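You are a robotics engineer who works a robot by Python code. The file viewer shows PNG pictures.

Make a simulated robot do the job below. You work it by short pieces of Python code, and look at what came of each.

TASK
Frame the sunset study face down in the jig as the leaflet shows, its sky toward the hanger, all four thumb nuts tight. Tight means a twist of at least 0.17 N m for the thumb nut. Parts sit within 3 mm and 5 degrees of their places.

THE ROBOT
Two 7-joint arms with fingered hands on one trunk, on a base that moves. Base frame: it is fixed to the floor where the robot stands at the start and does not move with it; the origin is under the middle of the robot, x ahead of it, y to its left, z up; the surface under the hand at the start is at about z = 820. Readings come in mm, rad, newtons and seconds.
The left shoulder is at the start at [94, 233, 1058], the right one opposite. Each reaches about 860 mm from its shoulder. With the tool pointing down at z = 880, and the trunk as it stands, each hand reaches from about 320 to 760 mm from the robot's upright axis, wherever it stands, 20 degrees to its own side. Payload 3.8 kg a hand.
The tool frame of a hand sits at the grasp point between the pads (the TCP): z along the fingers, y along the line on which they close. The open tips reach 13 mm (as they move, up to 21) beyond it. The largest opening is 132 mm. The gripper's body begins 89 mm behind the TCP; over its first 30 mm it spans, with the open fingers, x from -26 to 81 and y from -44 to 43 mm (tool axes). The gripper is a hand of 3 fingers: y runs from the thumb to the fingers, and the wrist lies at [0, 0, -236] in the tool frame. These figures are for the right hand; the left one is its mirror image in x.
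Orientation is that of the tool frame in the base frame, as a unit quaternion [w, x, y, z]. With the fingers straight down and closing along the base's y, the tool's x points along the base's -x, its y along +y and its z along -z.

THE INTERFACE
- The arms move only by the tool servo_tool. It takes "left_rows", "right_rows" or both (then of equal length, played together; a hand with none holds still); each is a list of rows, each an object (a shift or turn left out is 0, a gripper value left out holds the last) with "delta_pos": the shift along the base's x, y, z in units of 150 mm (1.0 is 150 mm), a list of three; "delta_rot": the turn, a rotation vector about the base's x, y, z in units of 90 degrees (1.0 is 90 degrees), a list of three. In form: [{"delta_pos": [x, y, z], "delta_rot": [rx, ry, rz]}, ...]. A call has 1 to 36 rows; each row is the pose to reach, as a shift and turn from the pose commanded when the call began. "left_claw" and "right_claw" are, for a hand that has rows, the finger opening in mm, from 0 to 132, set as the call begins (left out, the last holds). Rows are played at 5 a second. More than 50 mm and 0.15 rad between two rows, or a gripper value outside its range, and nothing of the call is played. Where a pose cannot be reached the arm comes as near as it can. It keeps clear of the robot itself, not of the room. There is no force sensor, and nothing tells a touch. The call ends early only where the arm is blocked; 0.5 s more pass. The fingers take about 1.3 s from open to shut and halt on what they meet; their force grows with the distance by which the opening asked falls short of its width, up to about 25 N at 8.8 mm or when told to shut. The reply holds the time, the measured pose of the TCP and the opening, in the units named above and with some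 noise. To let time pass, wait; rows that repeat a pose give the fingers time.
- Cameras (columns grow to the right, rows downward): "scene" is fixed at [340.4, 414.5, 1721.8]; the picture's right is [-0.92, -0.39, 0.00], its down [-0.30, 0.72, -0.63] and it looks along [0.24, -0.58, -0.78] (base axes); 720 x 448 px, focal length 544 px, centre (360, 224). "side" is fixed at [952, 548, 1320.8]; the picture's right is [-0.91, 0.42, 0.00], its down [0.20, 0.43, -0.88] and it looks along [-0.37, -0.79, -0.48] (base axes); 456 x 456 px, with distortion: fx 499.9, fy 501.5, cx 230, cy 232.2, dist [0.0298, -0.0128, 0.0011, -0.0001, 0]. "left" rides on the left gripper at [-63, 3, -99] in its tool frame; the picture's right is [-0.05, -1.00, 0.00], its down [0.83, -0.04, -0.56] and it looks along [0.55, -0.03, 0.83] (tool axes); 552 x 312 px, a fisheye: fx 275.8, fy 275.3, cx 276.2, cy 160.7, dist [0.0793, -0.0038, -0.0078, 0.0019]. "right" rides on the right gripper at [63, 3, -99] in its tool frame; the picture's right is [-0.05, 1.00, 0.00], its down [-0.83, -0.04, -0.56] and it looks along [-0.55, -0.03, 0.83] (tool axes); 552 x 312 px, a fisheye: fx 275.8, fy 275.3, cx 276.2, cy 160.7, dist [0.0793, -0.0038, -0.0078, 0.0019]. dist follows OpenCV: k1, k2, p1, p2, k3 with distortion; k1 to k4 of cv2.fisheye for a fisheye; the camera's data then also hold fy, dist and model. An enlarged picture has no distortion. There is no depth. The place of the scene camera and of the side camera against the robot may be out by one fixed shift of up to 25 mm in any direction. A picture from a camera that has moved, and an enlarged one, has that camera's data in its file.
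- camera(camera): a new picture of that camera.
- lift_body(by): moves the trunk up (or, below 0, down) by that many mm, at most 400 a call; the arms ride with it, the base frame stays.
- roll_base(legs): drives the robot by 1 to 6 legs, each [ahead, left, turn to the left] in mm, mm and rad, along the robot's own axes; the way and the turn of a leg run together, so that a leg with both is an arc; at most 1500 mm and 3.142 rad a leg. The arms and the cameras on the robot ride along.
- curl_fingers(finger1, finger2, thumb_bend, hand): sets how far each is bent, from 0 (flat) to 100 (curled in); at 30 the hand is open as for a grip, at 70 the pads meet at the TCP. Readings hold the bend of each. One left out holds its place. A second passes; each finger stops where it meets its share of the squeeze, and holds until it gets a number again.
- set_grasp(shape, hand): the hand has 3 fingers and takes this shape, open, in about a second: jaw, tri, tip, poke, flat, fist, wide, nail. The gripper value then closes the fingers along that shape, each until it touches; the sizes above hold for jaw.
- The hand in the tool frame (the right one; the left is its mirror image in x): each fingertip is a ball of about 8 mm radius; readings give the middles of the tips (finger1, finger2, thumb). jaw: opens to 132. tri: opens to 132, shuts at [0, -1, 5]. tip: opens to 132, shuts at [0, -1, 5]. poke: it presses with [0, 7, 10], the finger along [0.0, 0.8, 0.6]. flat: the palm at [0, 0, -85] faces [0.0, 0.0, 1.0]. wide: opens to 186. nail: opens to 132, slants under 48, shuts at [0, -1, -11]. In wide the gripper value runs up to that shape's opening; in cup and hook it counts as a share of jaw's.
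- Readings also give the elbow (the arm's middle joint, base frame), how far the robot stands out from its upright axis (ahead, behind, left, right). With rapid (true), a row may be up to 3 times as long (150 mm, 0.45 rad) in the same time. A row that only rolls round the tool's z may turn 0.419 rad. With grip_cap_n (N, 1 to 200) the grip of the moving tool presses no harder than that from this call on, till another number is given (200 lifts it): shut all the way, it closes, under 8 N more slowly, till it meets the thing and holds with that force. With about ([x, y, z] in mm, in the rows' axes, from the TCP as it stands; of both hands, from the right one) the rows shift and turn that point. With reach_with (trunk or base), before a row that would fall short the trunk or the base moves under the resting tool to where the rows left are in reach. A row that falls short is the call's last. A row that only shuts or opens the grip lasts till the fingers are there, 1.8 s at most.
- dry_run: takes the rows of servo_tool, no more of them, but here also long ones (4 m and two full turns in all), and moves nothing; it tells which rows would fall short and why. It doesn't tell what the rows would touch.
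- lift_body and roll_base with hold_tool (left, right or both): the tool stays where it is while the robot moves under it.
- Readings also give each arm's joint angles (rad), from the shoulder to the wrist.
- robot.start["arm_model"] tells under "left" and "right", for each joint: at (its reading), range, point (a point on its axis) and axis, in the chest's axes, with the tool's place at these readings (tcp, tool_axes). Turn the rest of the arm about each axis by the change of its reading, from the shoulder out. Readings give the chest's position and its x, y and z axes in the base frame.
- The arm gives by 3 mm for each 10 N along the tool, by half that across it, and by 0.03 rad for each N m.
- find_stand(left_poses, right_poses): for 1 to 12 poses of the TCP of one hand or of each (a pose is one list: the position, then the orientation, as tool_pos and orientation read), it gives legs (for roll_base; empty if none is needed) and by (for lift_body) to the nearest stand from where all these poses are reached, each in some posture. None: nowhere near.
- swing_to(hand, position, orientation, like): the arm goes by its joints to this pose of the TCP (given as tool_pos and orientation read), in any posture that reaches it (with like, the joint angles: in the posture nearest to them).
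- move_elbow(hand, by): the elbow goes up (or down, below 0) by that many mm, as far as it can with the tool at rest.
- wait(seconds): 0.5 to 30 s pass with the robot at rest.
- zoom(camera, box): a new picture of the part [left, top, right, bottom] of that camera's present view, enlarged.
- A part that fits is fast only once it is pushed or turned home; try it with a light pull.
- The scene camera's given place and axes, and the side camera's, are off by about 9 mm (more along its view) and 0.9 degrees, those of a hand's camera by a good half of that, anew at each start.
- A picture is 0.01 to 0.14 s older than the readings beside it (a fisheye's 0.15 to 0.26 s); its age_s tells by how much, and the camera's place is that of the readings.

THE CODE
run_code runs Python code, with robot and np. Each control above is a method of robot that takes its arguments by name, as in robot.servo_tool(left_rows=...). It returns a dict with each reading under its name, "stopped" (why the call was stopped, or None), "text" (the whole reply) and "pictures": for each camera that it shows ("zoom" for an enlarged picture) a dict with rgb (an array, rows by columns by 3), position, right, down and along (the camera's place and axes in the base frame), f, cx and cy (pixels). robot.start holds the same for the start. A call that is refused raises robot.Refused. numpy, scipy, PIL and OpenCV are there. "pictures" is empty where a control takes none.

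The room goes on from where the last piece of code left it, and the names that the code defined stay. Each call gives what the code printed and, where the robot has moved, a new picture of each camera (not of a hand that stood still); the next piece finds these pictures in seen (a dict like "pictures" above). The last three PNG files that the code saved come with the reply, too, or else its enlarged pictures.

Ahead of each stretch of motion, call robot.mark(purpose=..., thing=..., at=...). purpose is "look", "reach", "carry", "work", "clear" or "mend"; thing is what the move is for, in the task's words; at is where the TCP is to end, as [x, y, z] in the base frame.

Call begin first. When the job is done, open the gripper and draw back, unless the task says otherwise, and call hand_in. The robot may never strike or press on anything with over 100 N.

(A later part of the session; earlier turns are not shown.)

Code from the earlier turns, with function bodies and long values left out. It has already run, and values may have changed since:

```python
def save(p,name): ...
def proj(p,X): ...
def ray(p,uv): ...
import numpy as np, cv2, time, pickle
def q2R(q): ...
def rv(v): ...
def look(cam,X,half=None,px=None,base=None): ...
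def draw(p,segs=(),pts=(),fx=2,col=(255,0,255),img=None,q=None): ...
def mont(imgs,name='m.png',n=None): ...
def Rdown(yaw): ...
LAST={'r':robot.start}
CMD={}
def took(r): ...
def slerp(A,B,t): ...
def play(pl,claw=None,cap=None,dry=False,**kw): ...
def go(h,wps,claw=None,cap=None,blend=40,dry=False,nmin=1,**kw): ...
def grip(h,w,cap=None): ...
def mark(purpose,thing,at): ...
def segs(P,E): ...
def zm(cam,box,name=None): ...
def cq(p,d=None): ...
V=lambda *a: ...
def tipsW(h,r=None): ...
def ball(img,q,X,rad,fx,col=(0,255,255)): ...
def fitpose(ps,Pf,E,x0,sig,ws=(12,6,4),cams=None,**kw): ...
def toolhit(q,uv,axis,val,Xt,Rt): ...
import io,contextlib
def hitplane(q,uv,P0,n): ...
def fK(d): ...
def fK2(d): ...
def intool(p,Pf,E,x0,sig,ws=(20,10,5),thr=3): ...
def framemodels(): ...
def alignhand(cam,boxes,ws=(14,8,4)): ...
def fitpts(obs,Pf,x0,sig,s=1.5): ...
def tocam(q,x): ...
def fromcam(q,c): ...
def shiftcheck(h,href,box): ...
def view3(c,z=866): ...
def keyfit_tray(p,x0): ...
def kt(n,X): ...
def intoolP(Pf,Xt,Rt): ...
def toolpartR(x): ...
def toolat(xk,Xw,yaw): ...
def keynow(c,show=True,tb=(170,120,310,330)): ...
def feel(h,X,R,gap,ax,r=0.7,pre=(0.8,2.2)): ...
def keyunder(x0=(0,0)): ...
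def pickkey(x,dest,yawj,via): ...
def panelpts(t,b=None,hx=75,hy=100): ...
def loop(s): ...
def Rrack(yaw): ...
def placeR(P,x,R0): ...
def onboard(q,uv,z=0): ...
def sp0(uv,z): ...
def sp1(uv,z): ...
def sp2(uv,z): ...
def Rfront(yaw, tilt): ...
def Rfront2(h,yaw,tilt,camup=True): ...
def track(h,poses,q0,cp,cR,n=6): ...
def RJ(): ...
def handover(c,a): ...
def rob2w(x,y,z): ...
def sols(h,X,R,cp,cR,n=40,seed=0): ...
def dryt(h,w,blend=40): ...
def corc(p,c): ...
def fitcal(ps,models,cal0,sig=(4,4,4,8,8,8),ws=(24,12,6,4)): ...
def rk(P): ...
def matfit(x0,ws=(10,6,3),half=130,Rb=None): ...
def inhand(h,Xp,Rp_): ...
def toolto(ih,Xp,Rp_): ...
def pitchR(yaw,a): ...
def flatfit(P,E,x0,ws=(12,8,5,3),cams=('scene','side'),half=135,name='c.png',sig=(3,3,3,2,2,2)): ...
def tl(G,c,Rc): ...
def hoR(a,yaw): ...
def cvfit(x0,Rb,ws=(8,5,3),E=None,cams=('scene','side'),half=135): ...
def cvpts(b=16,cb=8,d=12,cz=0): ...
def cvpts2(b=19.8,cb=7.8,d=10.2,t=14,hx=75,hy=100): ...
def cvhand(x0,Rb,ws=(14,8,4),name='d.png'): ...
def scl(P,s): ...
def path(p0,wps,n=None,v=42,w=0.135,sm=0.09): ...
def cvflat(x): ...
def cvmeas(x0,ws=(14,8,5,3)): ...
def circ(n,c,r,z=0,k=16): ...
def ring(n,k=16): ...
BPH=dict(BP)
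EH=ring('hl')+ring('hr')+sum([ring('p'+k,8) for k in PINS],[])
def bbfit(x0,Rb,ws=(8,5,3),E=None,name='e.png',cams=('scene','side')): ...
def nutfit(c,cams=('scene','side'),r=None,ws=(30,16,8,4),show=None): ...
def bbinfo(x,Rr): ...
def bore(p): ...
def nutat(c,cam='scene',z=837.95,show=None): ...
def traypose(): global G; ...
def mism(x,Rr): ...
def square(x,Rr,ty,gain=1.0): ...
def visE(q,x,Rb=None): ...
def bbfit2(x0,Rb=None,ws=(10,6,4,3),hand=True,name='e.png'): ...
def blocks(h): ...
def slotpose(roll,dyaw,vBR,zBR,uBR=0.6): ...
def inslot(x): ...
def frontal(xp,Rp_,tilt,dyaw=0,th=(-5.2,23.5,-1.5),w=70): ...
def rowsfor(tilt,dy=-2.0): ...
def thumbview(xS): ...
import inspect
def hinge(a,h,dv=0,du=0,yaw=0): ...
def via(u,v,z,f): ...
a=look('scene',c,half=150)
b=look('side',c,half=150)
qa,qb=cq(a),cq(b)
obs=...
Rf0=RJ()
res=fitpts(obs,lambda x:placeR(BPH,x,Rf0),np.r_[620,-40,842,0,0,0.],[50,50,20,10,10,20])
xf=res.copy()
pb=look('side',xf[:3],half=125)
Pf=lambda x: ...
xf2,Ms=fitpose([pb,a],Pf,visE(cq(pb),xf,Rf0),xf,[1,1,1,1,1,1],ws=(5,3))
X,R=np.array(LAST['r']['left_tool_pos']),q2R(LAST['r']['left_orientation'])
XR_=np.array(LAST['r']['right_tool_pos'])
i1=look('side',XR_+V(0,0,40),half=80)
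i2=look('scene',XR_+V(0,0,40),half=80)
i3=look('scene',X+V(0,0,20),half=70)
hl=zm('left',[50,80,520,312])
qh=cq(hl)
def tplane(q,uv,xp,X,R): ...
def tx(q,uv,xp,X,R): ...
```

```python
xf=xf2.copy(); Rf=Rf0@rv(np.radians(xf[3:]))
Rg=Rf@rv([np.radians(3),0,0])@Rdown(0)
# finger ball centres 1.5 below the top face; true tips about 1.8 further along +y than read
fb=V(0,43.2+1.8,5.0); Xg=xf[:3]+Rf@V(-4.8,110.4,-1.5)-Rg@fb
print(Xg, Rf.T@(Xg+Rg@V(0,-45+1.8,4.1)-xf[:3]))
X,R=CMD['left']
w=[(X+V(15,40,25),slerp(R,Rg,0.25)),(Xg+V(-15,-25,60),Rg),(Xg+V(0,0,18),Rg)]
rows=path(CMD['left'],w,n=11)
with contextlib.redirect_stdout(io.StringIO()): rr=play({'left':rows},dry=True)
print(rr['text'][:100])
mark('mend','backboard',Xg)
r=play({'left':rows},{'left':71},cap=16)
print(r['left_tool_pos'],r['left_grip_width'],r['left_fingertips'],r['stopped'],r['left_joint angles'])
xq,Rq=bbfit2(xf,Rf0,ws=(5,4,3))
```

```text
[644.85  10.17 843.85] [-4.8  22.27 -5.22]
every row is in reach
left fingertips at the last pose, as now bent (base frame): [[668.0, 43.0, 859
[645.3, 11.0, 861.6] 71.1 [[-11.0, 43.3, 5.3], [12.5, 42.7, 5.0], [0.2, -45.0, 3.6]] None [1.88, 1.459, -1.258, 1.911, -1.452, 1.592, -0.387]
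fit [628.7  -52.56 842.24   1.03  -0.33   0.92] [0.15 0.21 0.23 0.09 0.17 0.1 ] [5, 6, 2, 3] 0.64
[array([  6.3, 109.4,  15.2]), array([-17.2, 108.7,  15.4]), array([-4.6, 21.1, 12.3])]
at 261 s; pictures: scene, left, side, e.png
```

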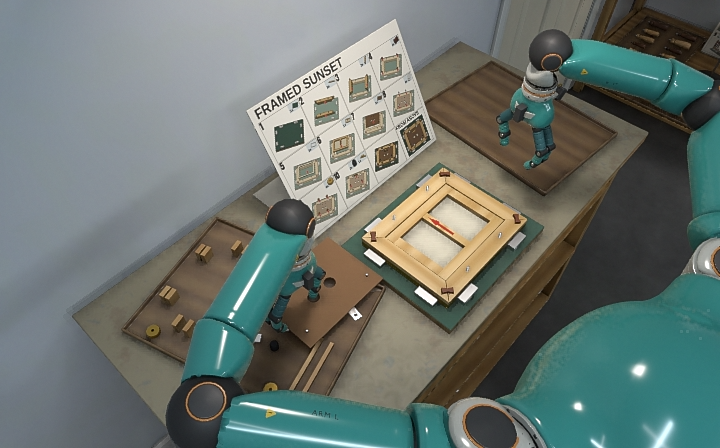

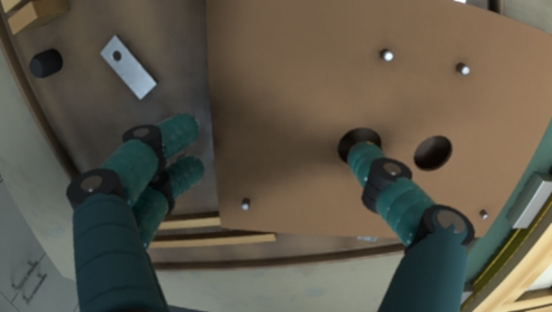

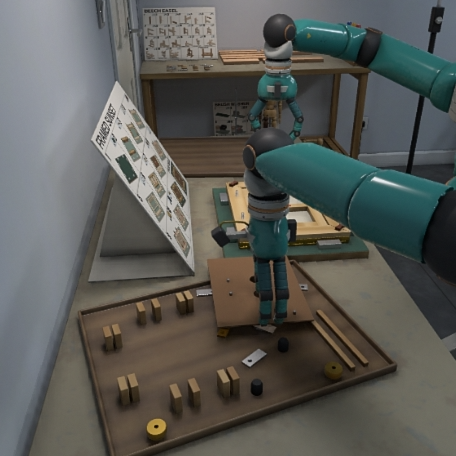

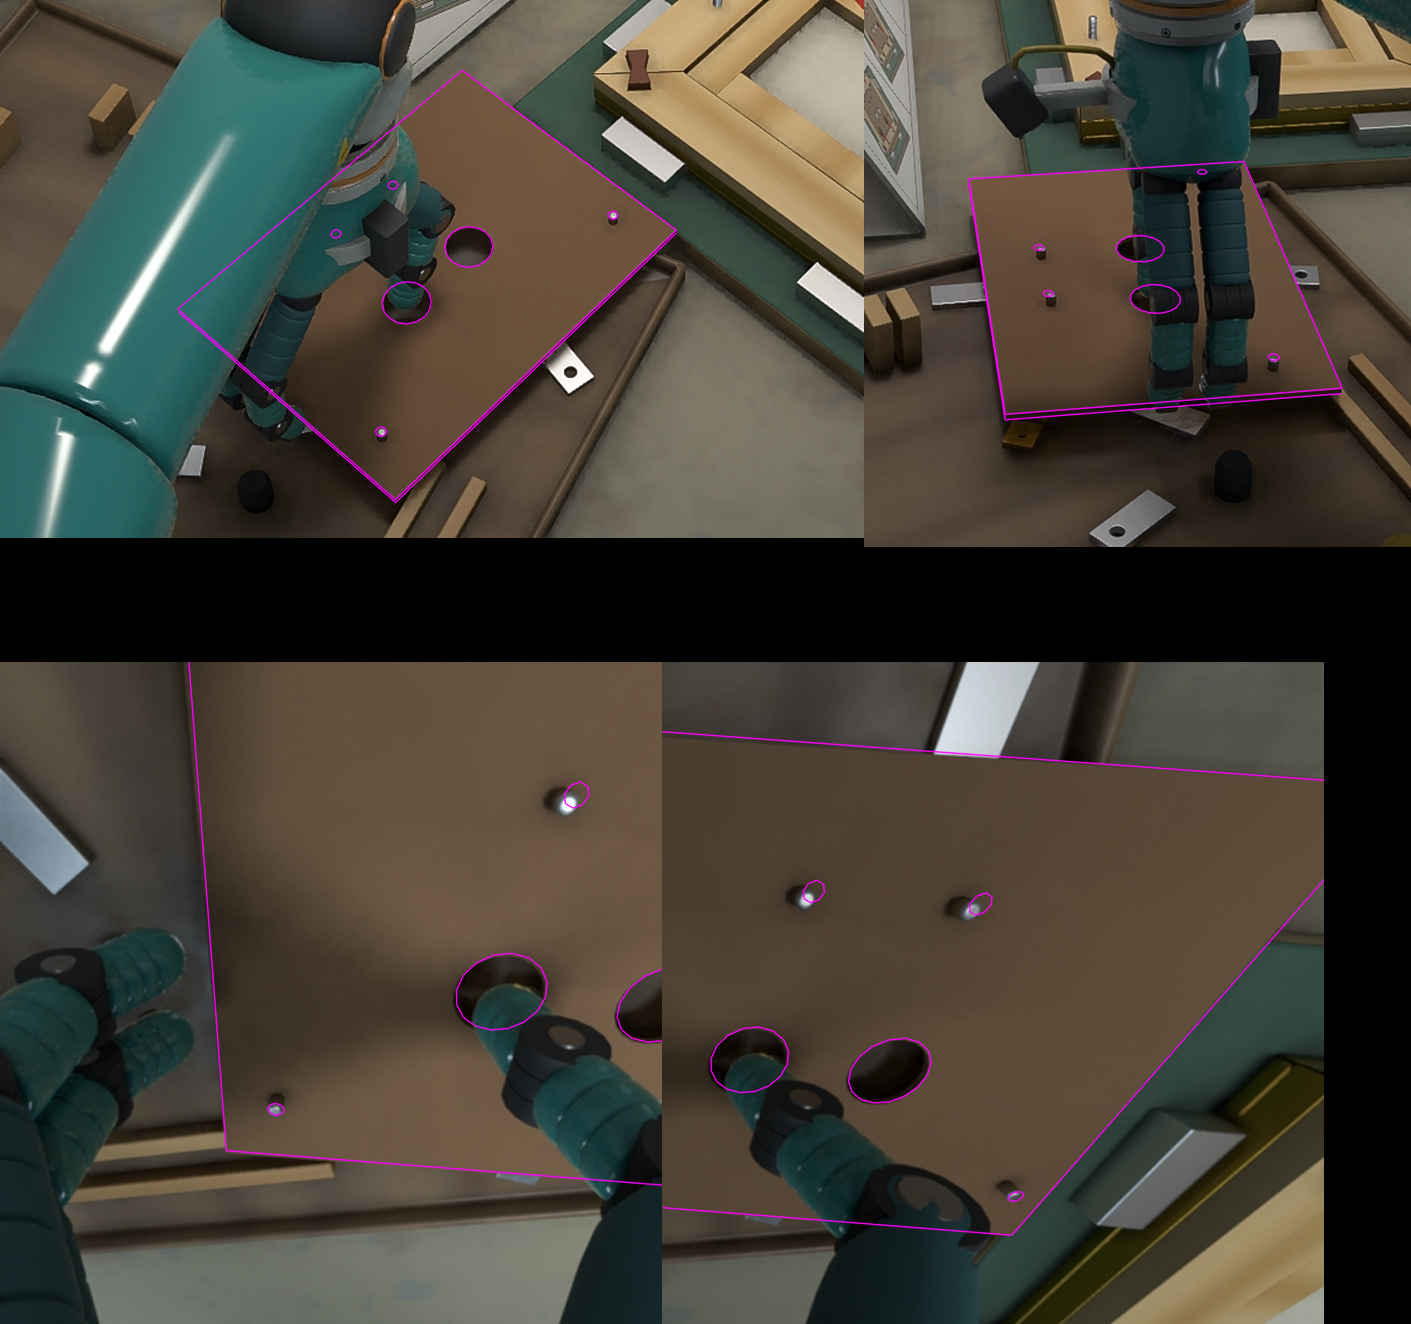

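```python
def tipsview(h='left',off=V(0,0,0),half=30,name='a.png',rad=(8,8,9.5),cams=('scene','side')):
    Tp=tipsW(h); ims=[]
    for c_ in (0.5*(Tp[0]+Tp[1]),Tp[2]):
        for cam in cams:
            p=look(cam,c_,half=half); q=cq(p); im=draw(p,[],fx=1.0)
            for t,rd in zip(Tp,rad): ball(im,q,t+off,rd,1.0)
            ims.append(im)
    mont(ims,name,n=2)
tipsview()
print(tipsW('left'))
```

```text
[[669.61  48.79 859.42]
 [647.13  55.69 859.52]
 [630.94 -31.27 854.86]]
at 261 s; pictures: a.png
```

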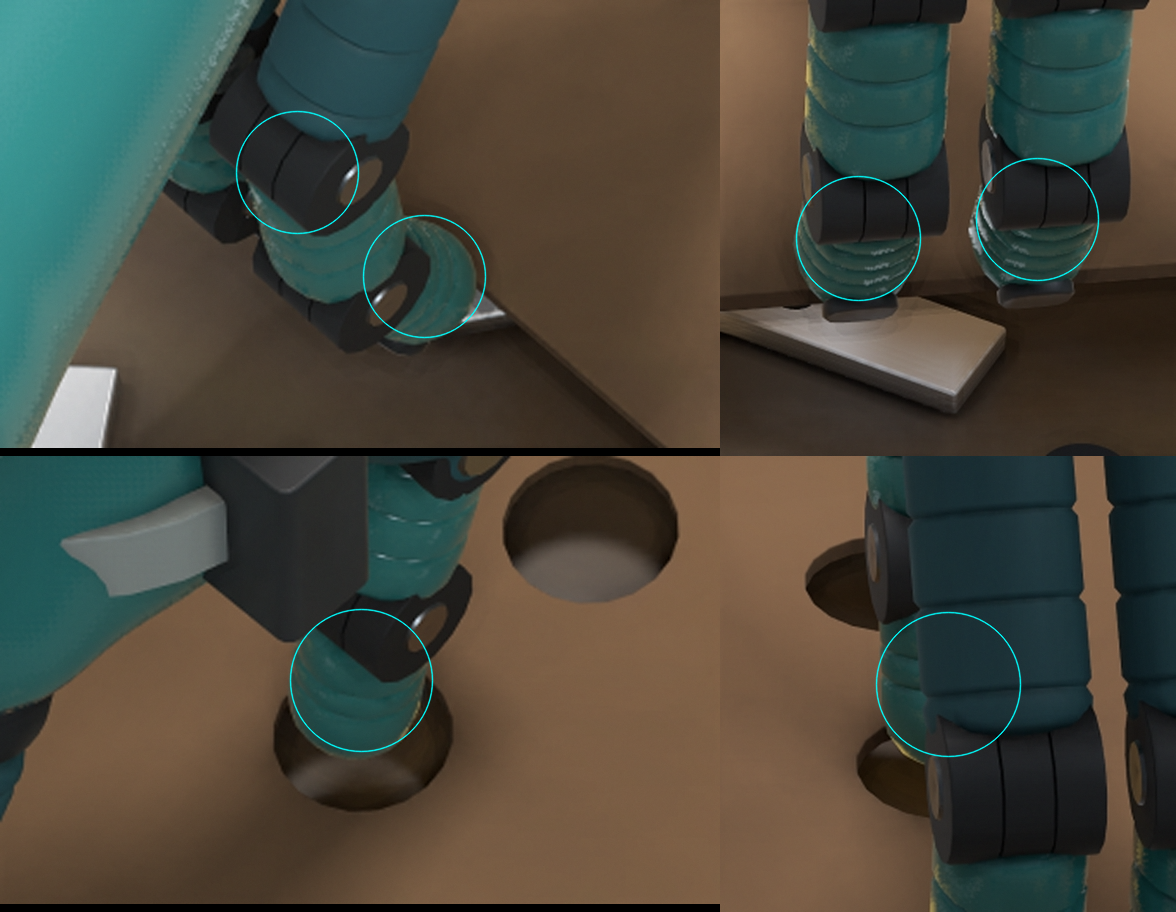

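```python
X,R=CMD['left']
d=Rf@V(0.4,0.2,-17.3)
r=go('left',[(X+d,R,30)])
print(r['left_tool_pos'],r['stopped']); print([np.round(Rf.T@(t-xf[:3]),1) for t in tipsW('left')])
tipsview(half=26)
```

```text
[645.4, 10.9, 843.9] None
[array([  6.4, 109.6,  -1.8]), array([-17.1, 108.9,  -1.5]), array([-4.6, 21.3, -4.8])]
at 262 s; pictures: scene, left, side, a.png
```

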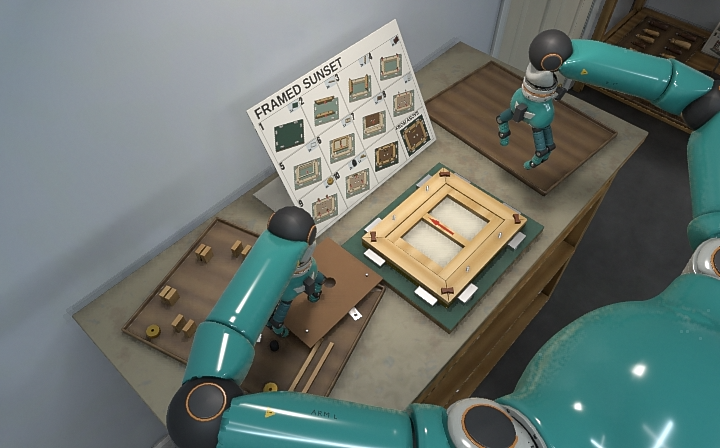

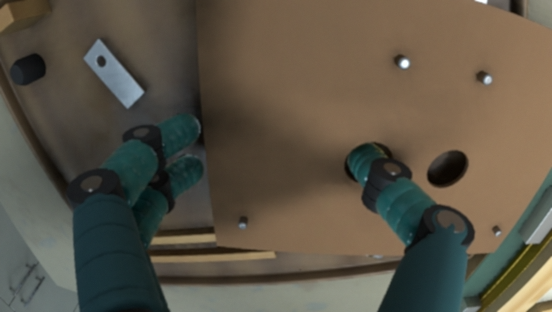

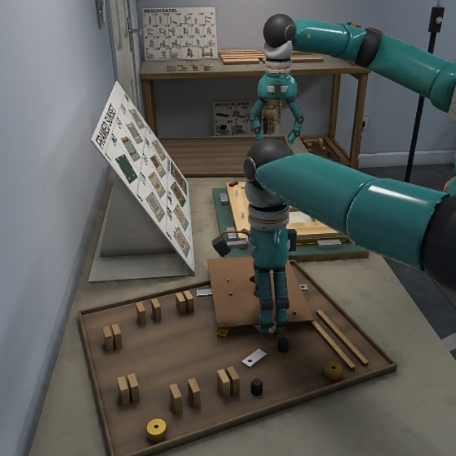

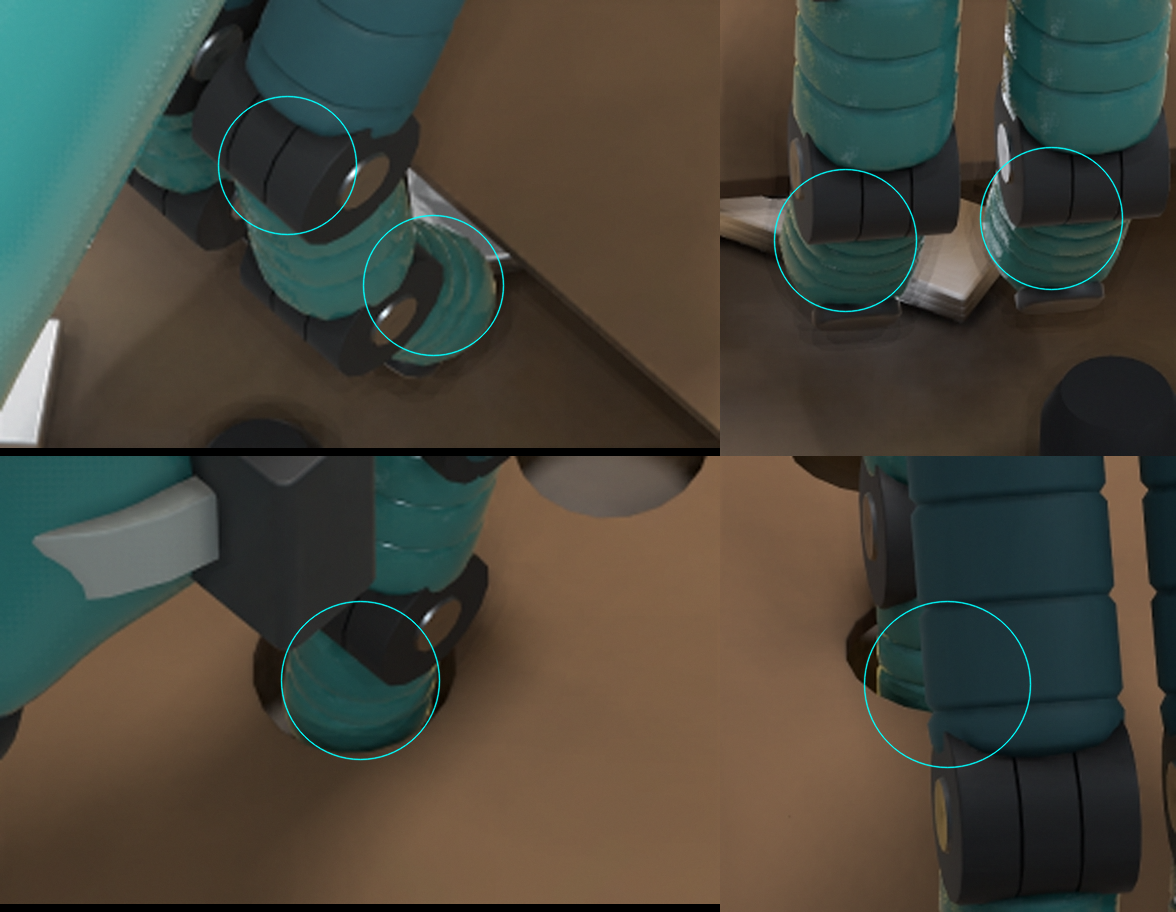

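```python
r=grip('left',53,10)
print(r['left_grip_width'],r['left_fingertips'])
X,R=CMD['left']
r=go('left',[(X+V(0,0,14),R,30)])
print(r['left_tool_pos'],r['left_grip_width'],r['left_fingertips'],r['stopped'])
xs=xf.copy(); xs[2]+=13
xq,Rq=bbfit2(xs,Rf0,ws=(10,6,4,3))
ih=inhand('left',xq[:3],Rq); print(ih)
```

```text
60.0 [[-12.2, 37.7, 4.7], [12.2, 37.9, 4.1], [0.2, -39.6, 3.2]]
[643.8, 11.1, 859.4] 44.5 [[-12.2, 31.3, 5.5], [11.1, 31.1, 5.1], [-0.6, -31.1, 4.6]] None
fit [629.58 -53.8  856.01  -1.14  -0.17   0.82] [0.36 0.63 2.57 1.53 0.75 0.26] [1, 2, 0, 1] 0.34
[array([ 4.6, 97.7,  2.1]), array([-18.7,  97.3,   2.4]), array([-6.7, 35.4, -2.6])]
(array([ -7.15, -66.13,  -1.19]), array([[-1.  , -0.  , -0.  ],
       [-0.  ,  1.  ,  0.09],
       [ 0.  ,  0.09, -1.  ]]))
at 265 s; pictures: scene, left, side, e.png
```

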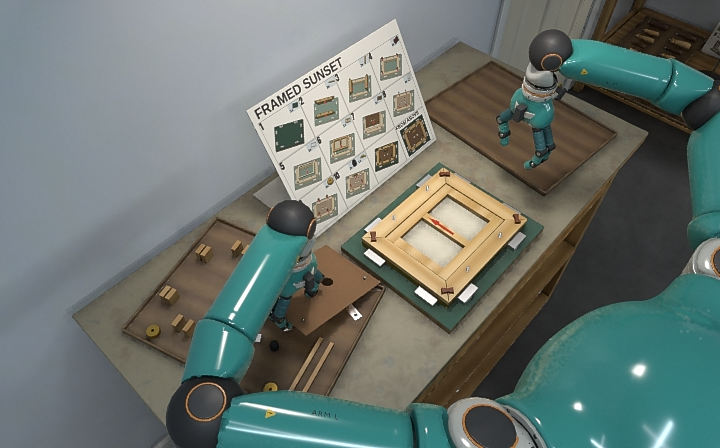

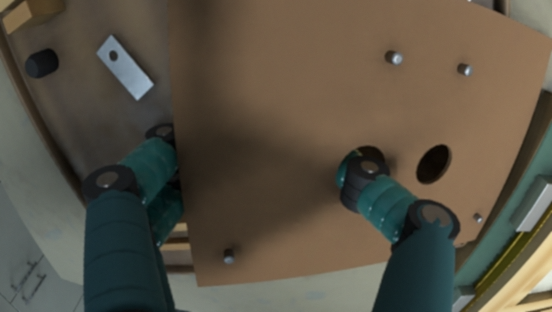

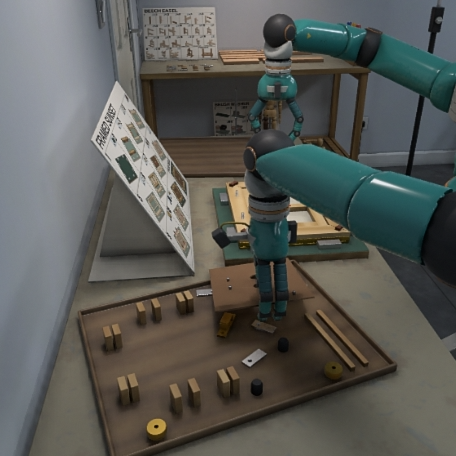

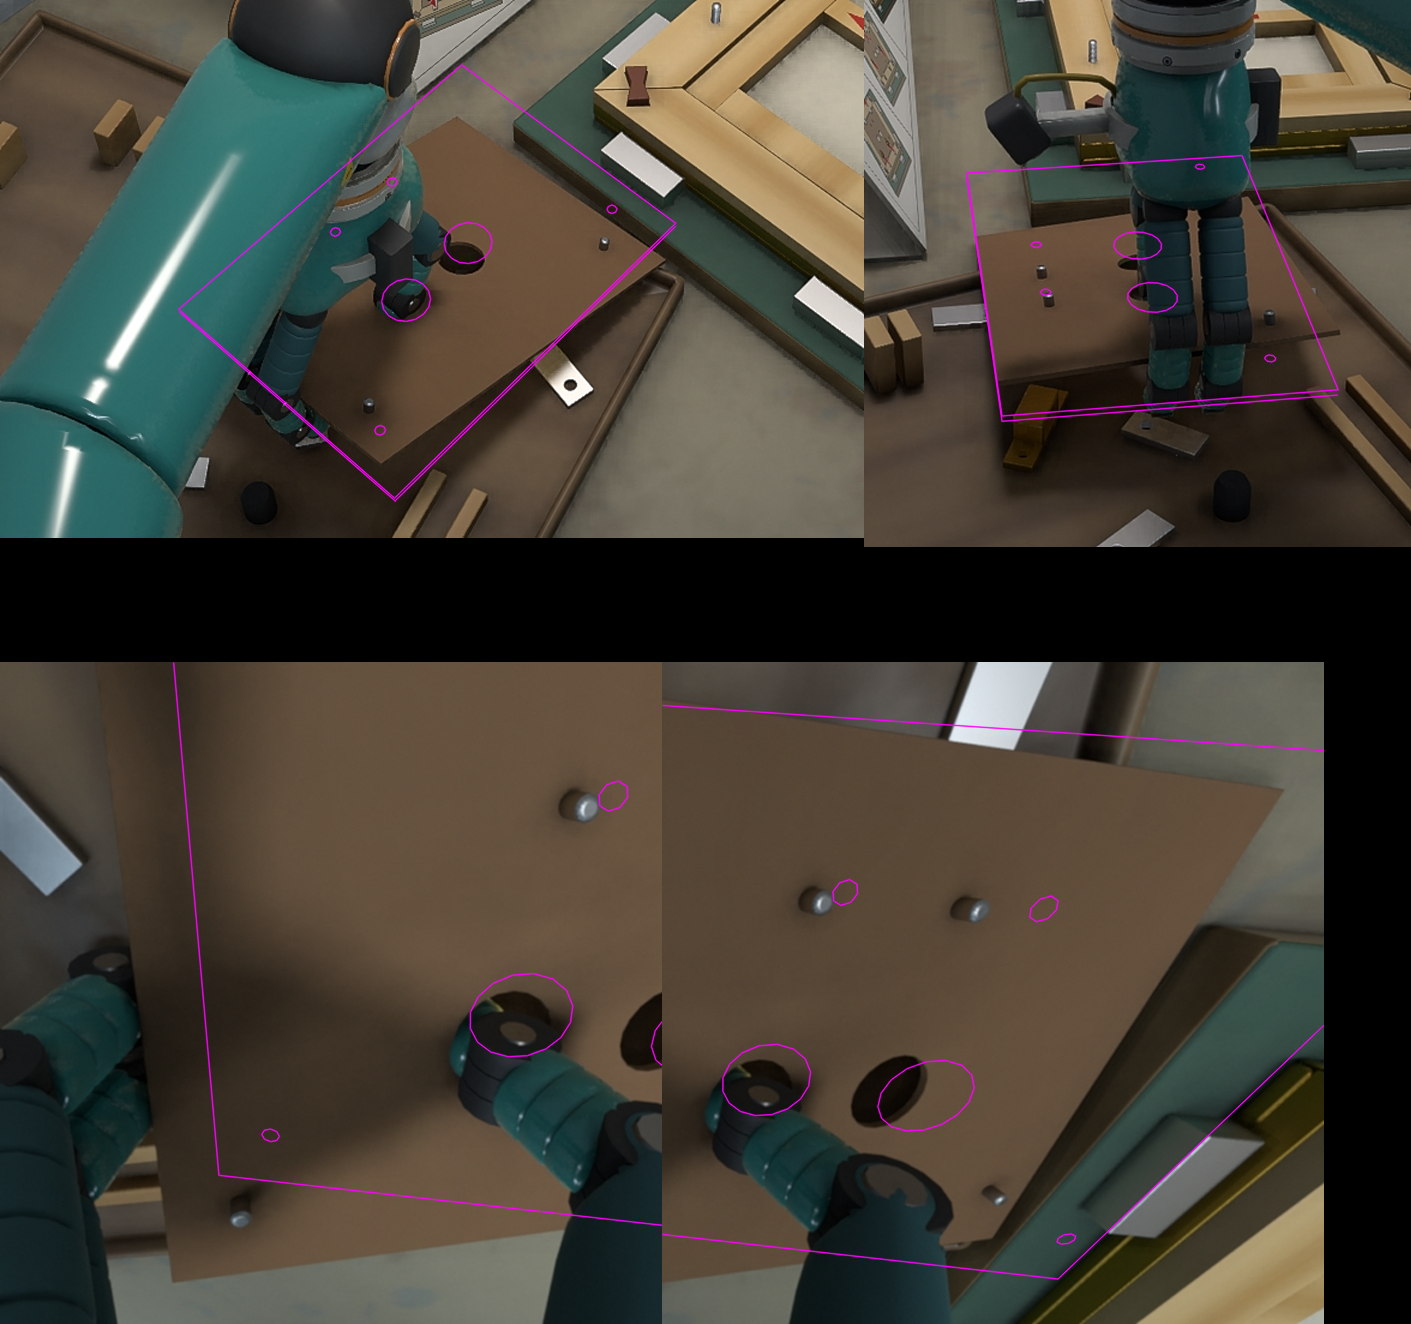

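```python
a=look('scene',xf[:3],half=135); b=look('side',xf[:3],half=135)
mont([draw(a,[],fx=1.3),draw(b,[],fx=1.8)],'a.png',n=2)
import PIL
st=robot.start['pictures']; print(st.keys())
mont([cv2.resize(np.array(st['left']['rgb']),None,fx=2.4,fy=2.4,interpolation=cv2.INTER_CUBIC)],'b.png',n=1)
print(robot.start['text'][:600])
```

```text
dict_keys(['scene', 'right', 'left', 'side'])
t: 0.0
left_tool_pos: [507.3, -4.5, 987.8]
left_orientation: [0.0, 0.001, 1.0, 0.0]
left_grip_width: 131.8
left_shape: jaw
left_bend: [30.0, 30.0, 30.0]
left_fingertips: [[-12.3, 73.3, 5.3], [11.9, 74.4, 5.5], [-0.1, -74.6, 4.5]]
left_joint angles: [2.183, 0.646, -1.025, 1.44, -1.44, 1.911, -0.246]
left_elbow: [411.2, 259.4, 1122.2]
right_tool_pos: [326.4, -349.1, 1027.2]
right_orientation: [0.001, 0.001, 1.0, 0.0]
right_grip_width: 131.8
right_shape: jaw
right_bend: [30.0, 30.0, 30.0]
right_fingertips: [[12.3, 74.0, 5.1], [-12.6, 74.1, 5.1], [-0.3, -75.1, 4.1]]
right_joint angles: [0.56, 1.84
at 265 s; pictures: a.png, b.png
```

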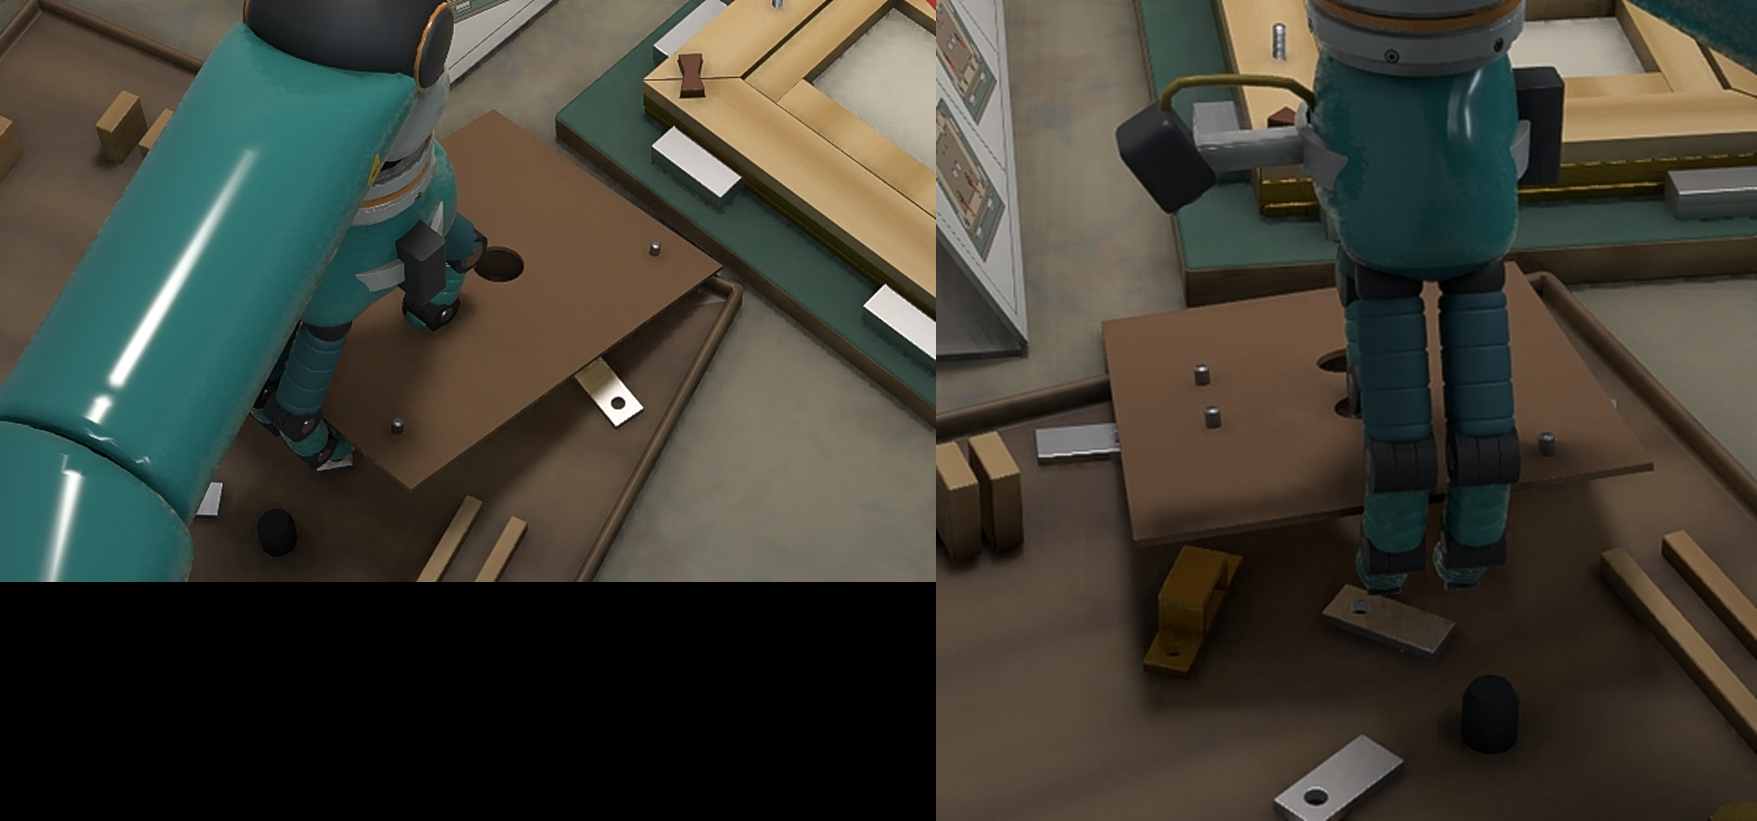

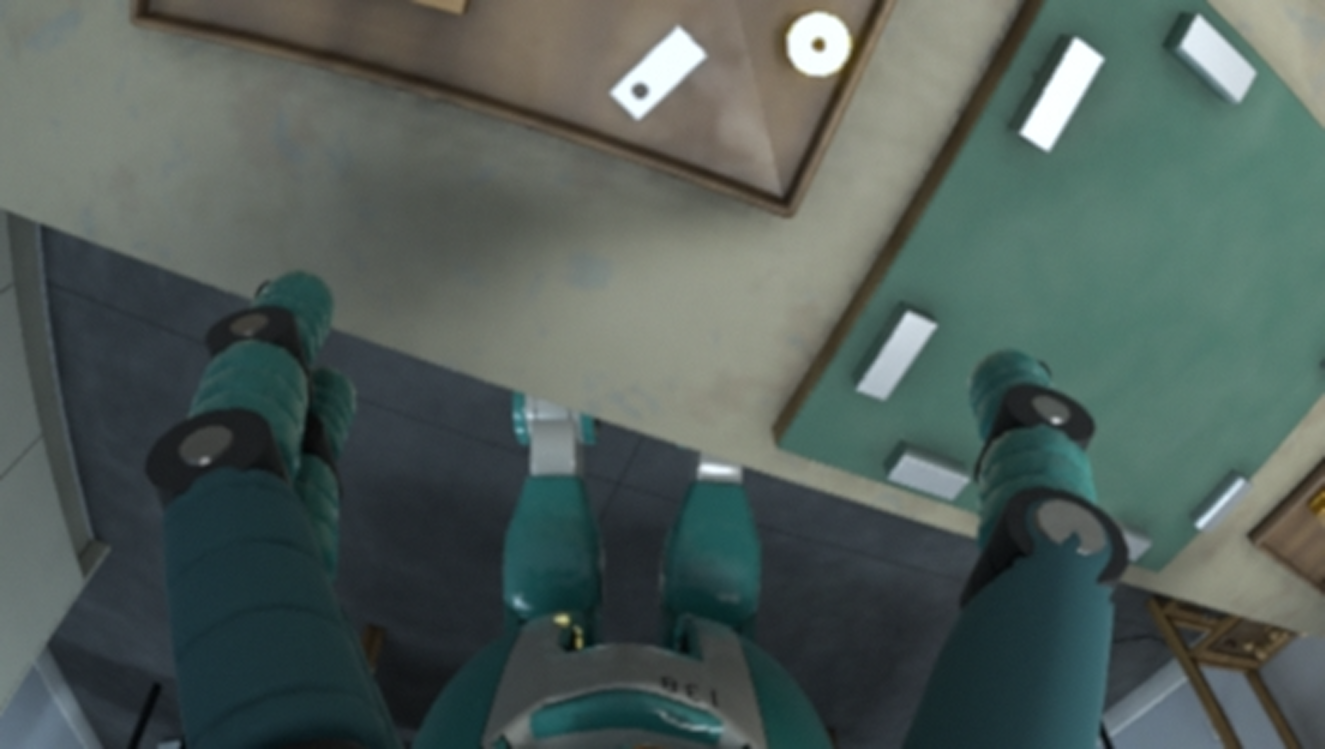

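```python
qa,qb=cq(a),cq(b)
obs=[(qa,1.3,(0,0),{'TR':(494,110),'BL':(411,488),'BR':(722,268)}),(qb,1.8,(-936,0),{'TR':(1103,321),'BR':(1514,260),'BL':(1652,464),'TL':(1135,541)})]
xt=fitpts(obs,lambda x:placeR(BPH,x,Rf0),np.r_[628,-53,850,15,0,0.],[50,50,20,10,10,20])
xt,Rt2=bbfit2(xt,Rf0,ws=(5,4,3))
print({k:np.round(v,1) for k,v in placeR(BPH,xt,Rf0).items() if k in('TL','TR','BL','BR')})
p0=dict(robot.start['pictures']['left']); 
X0_,R0_=np.array(robot.start['left_tool_pos']),q2R(robot.start['left_orientation'])
for nm,uv,xp in [('f pip',(208,445),-23),('f dip',(250,324),-22),('f tip',(296,303),-12),('t mcp',(1070,527),-13),('t ip',(1051,408),-11.5),('t tip',(1009,385),0)]:
    d=ray(p0,np.array(uv)/2.4); 
    o=R0_.T@(np.array(p0['position'])-X0_); d=R0_.T@(d[1] if isinstance(d,tuple) else d); print(nm,o+d*(xp-o[0])/d[0])
```

```text
fit [631.18 -48.27 855.95  14.92   5.32  -0.03] sd [0.28 0.48 0.47 0.15 0.2  0.12] res [ 0. -1. -0.  2.  1. -2. -1.  0.  1.  1.  1. -1. -1.  0.]
fit [631.58 -47.53 857.27  14.91   5.52   0.04] [0.21 0.21 0.26 0.09 0.16 0.14] [4, 5, 2, 3] 1.29
[array([  4.7,  87.9, -24.1]), array([-18.5,  87. , -26. ]), array([ -6.1,  26.4, -12.5])]
{'TL': array([735.8,  18.9, 875.8]), 'TR': array([ 668.6, -162.3,  824.4]), 'BL': array([594.6,  67.3, 890.1]), 'BR': array([ 527.3, -114. ,  838.7])}
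f pip [-23.   45.2 -54.7]
f dip [-22.    55.46 -28.06]
f tip [-12.    63.63  -2.53]
t mcp [-13.   -49.53 -51.45]
t ip [-11.5  -61.59 -24.36]
t tip [  0.   -69.73  -0.05]
at 265 s; pictures: e.png
```

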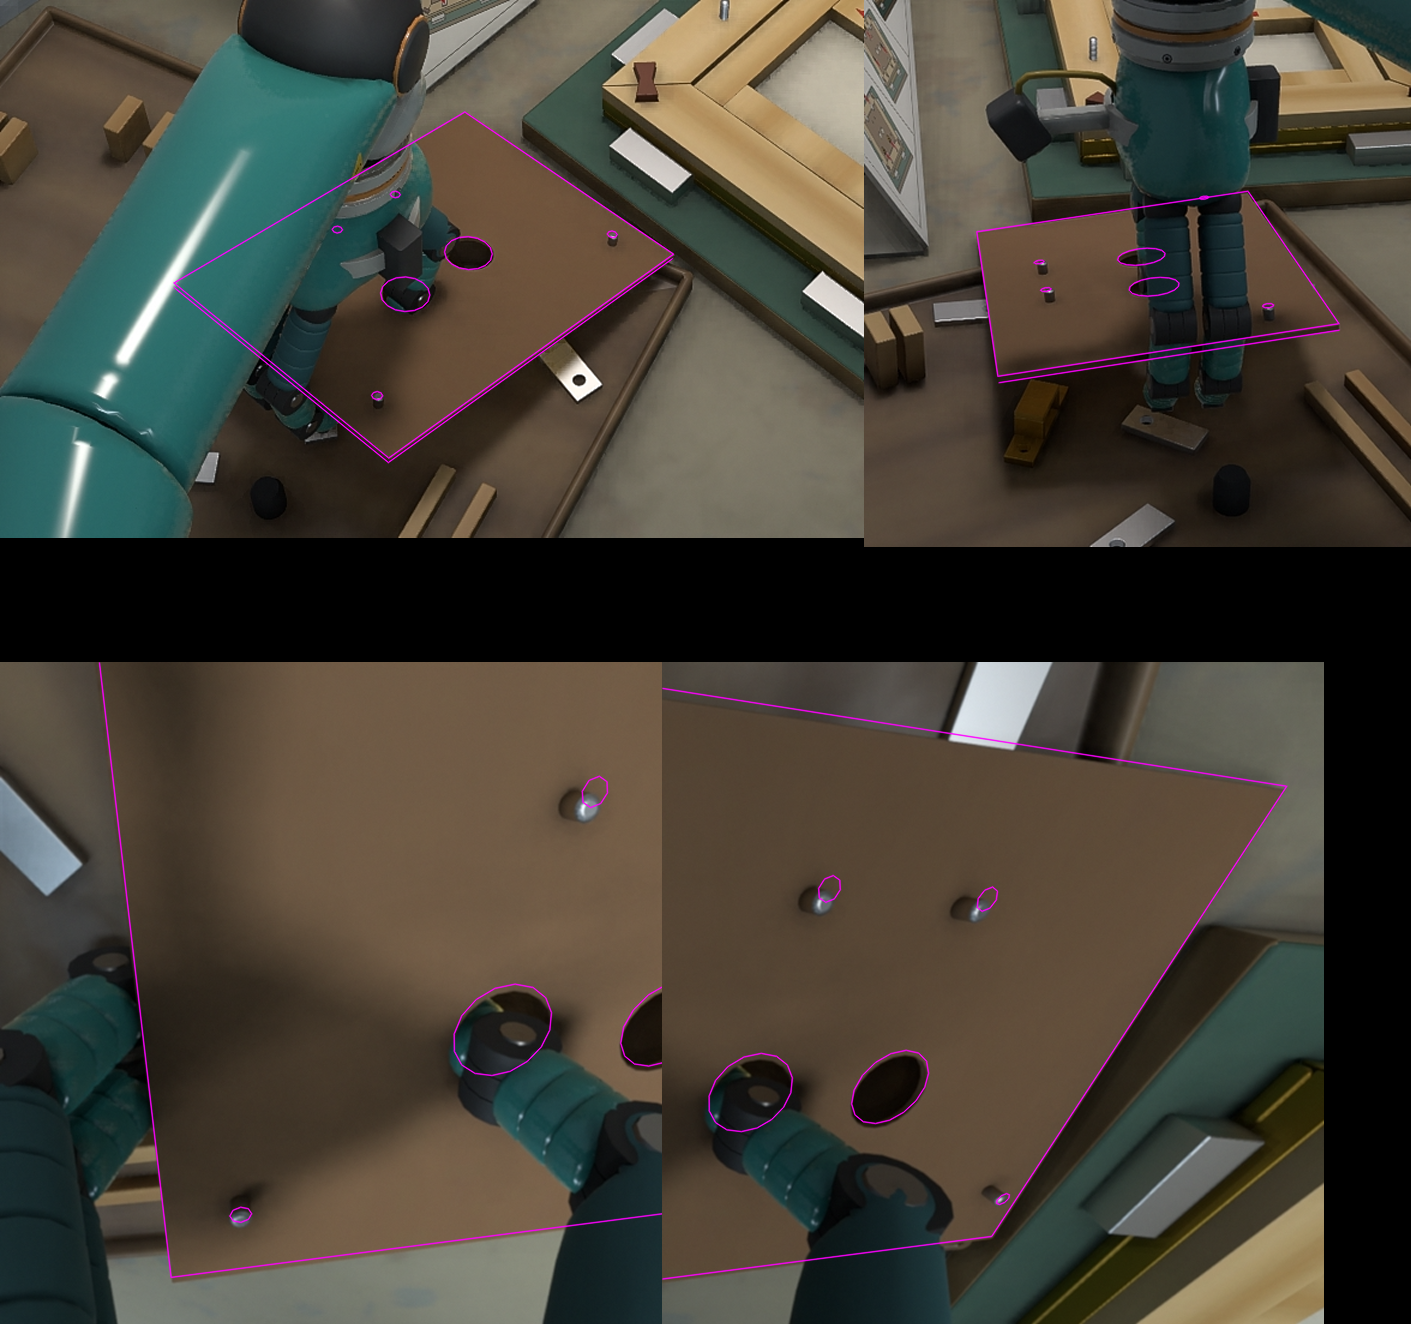

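```python
X,R=CMD['left']
mark('mend','backboard',X+V(0,0,4))
Xl=X+Rf@V(0,2,-9)
rows=[(X+(Xl-X)*t,R) for t in (0.25,0.6,0.9,1,1)]+[(Xl+V(0,0,h_),R) for h_ in (3,8,13,15)]
r=play({'left':rows},{'left':71},cap=10)
print(r['left_tool_pos'],r['left_grip_width'],r['left_fingertips'],r['stopped'])
xq,Rq=bbfit2(xf+np.r_[1,2,0,0,0,0],Rf0,ws=(12,8,5,3))
```

```text
[644.8, 12.4, 863.4] 70.6 [[-11.5, 43.9, 5.7], [12.3, 42.1, 5.3], [0.0, -45.5, 4.0]] None
fit [629.95 -52.08 841.84   0.71  -1.01   0.43] [0.13 0.19 0.21 0.09 0.17 0.09] [5, 6, 1, 1] 0.56
[array([  4.1, 110.3,  17.6]), array([-19.6, 108.2,  18.1]), array([-6.4, 20.8, 14.3])]
at 267 s; pictures: scene, left, side, e.png
```

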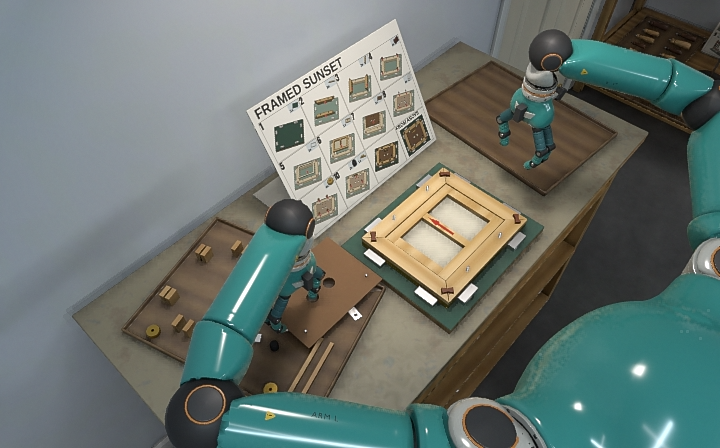

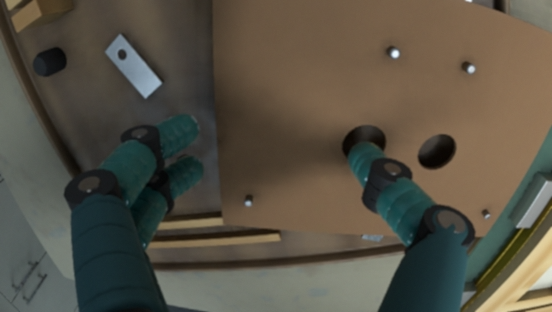

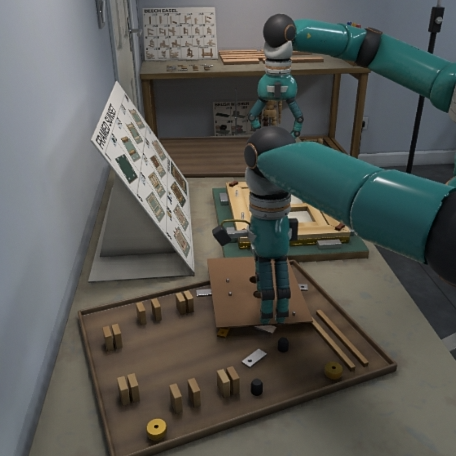

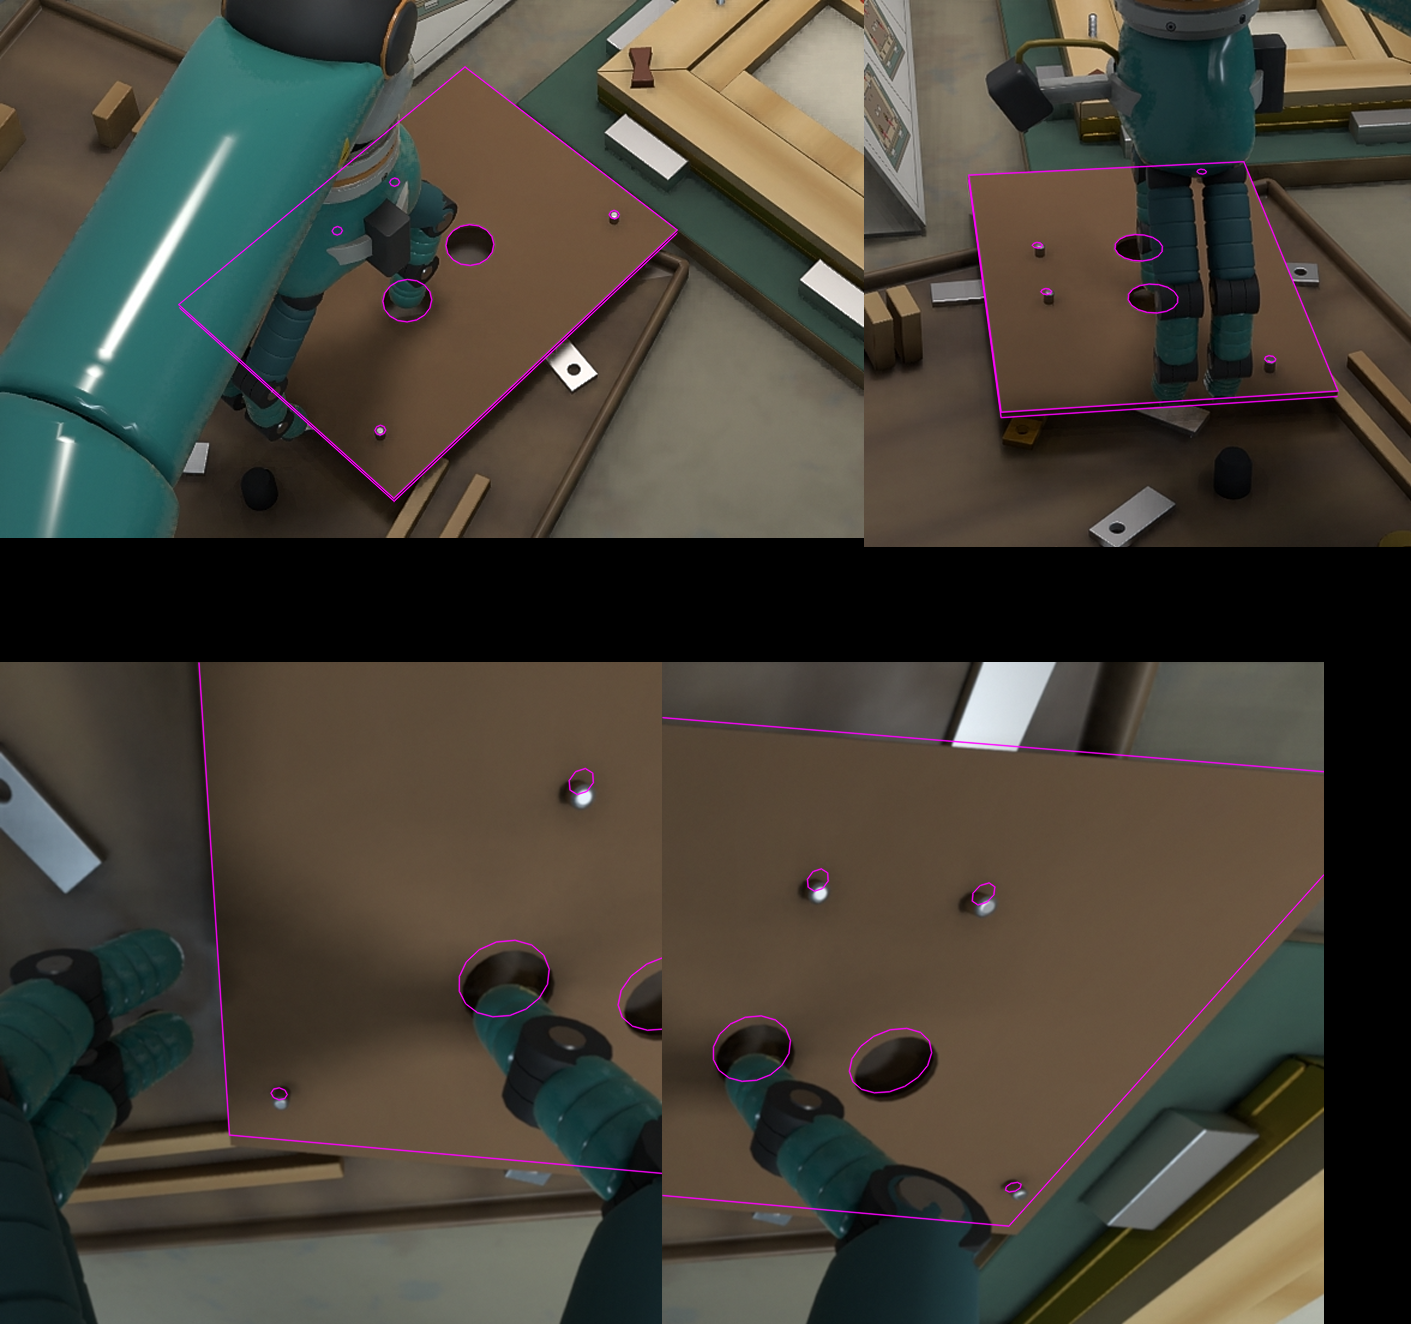

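```python
xf=xq.copy(); Rf=Rq.copy()
r=robot.curl_fingers(finger1=37,finger2=37,thumb_bend=61,hand='left'); took(r)
print(r['left_grip_width'],r['left_bend'],r['left_fingertips'],r['left_tool_pos'])
hl=zm('left',[40,60,480,312]); mont([draw(hl,[],fx=2.2)],'b.png',n=1)
```

```text
70.1 [39.0, 38.0, 61.0] [[-12.7, 60.6, 4.4], [12.3, 59.5, 4.5], [0.1, -24.2, 3.5]] [644.9, 12.5, 863.4]
at 268 s; pictures: scene, side, b.png
```

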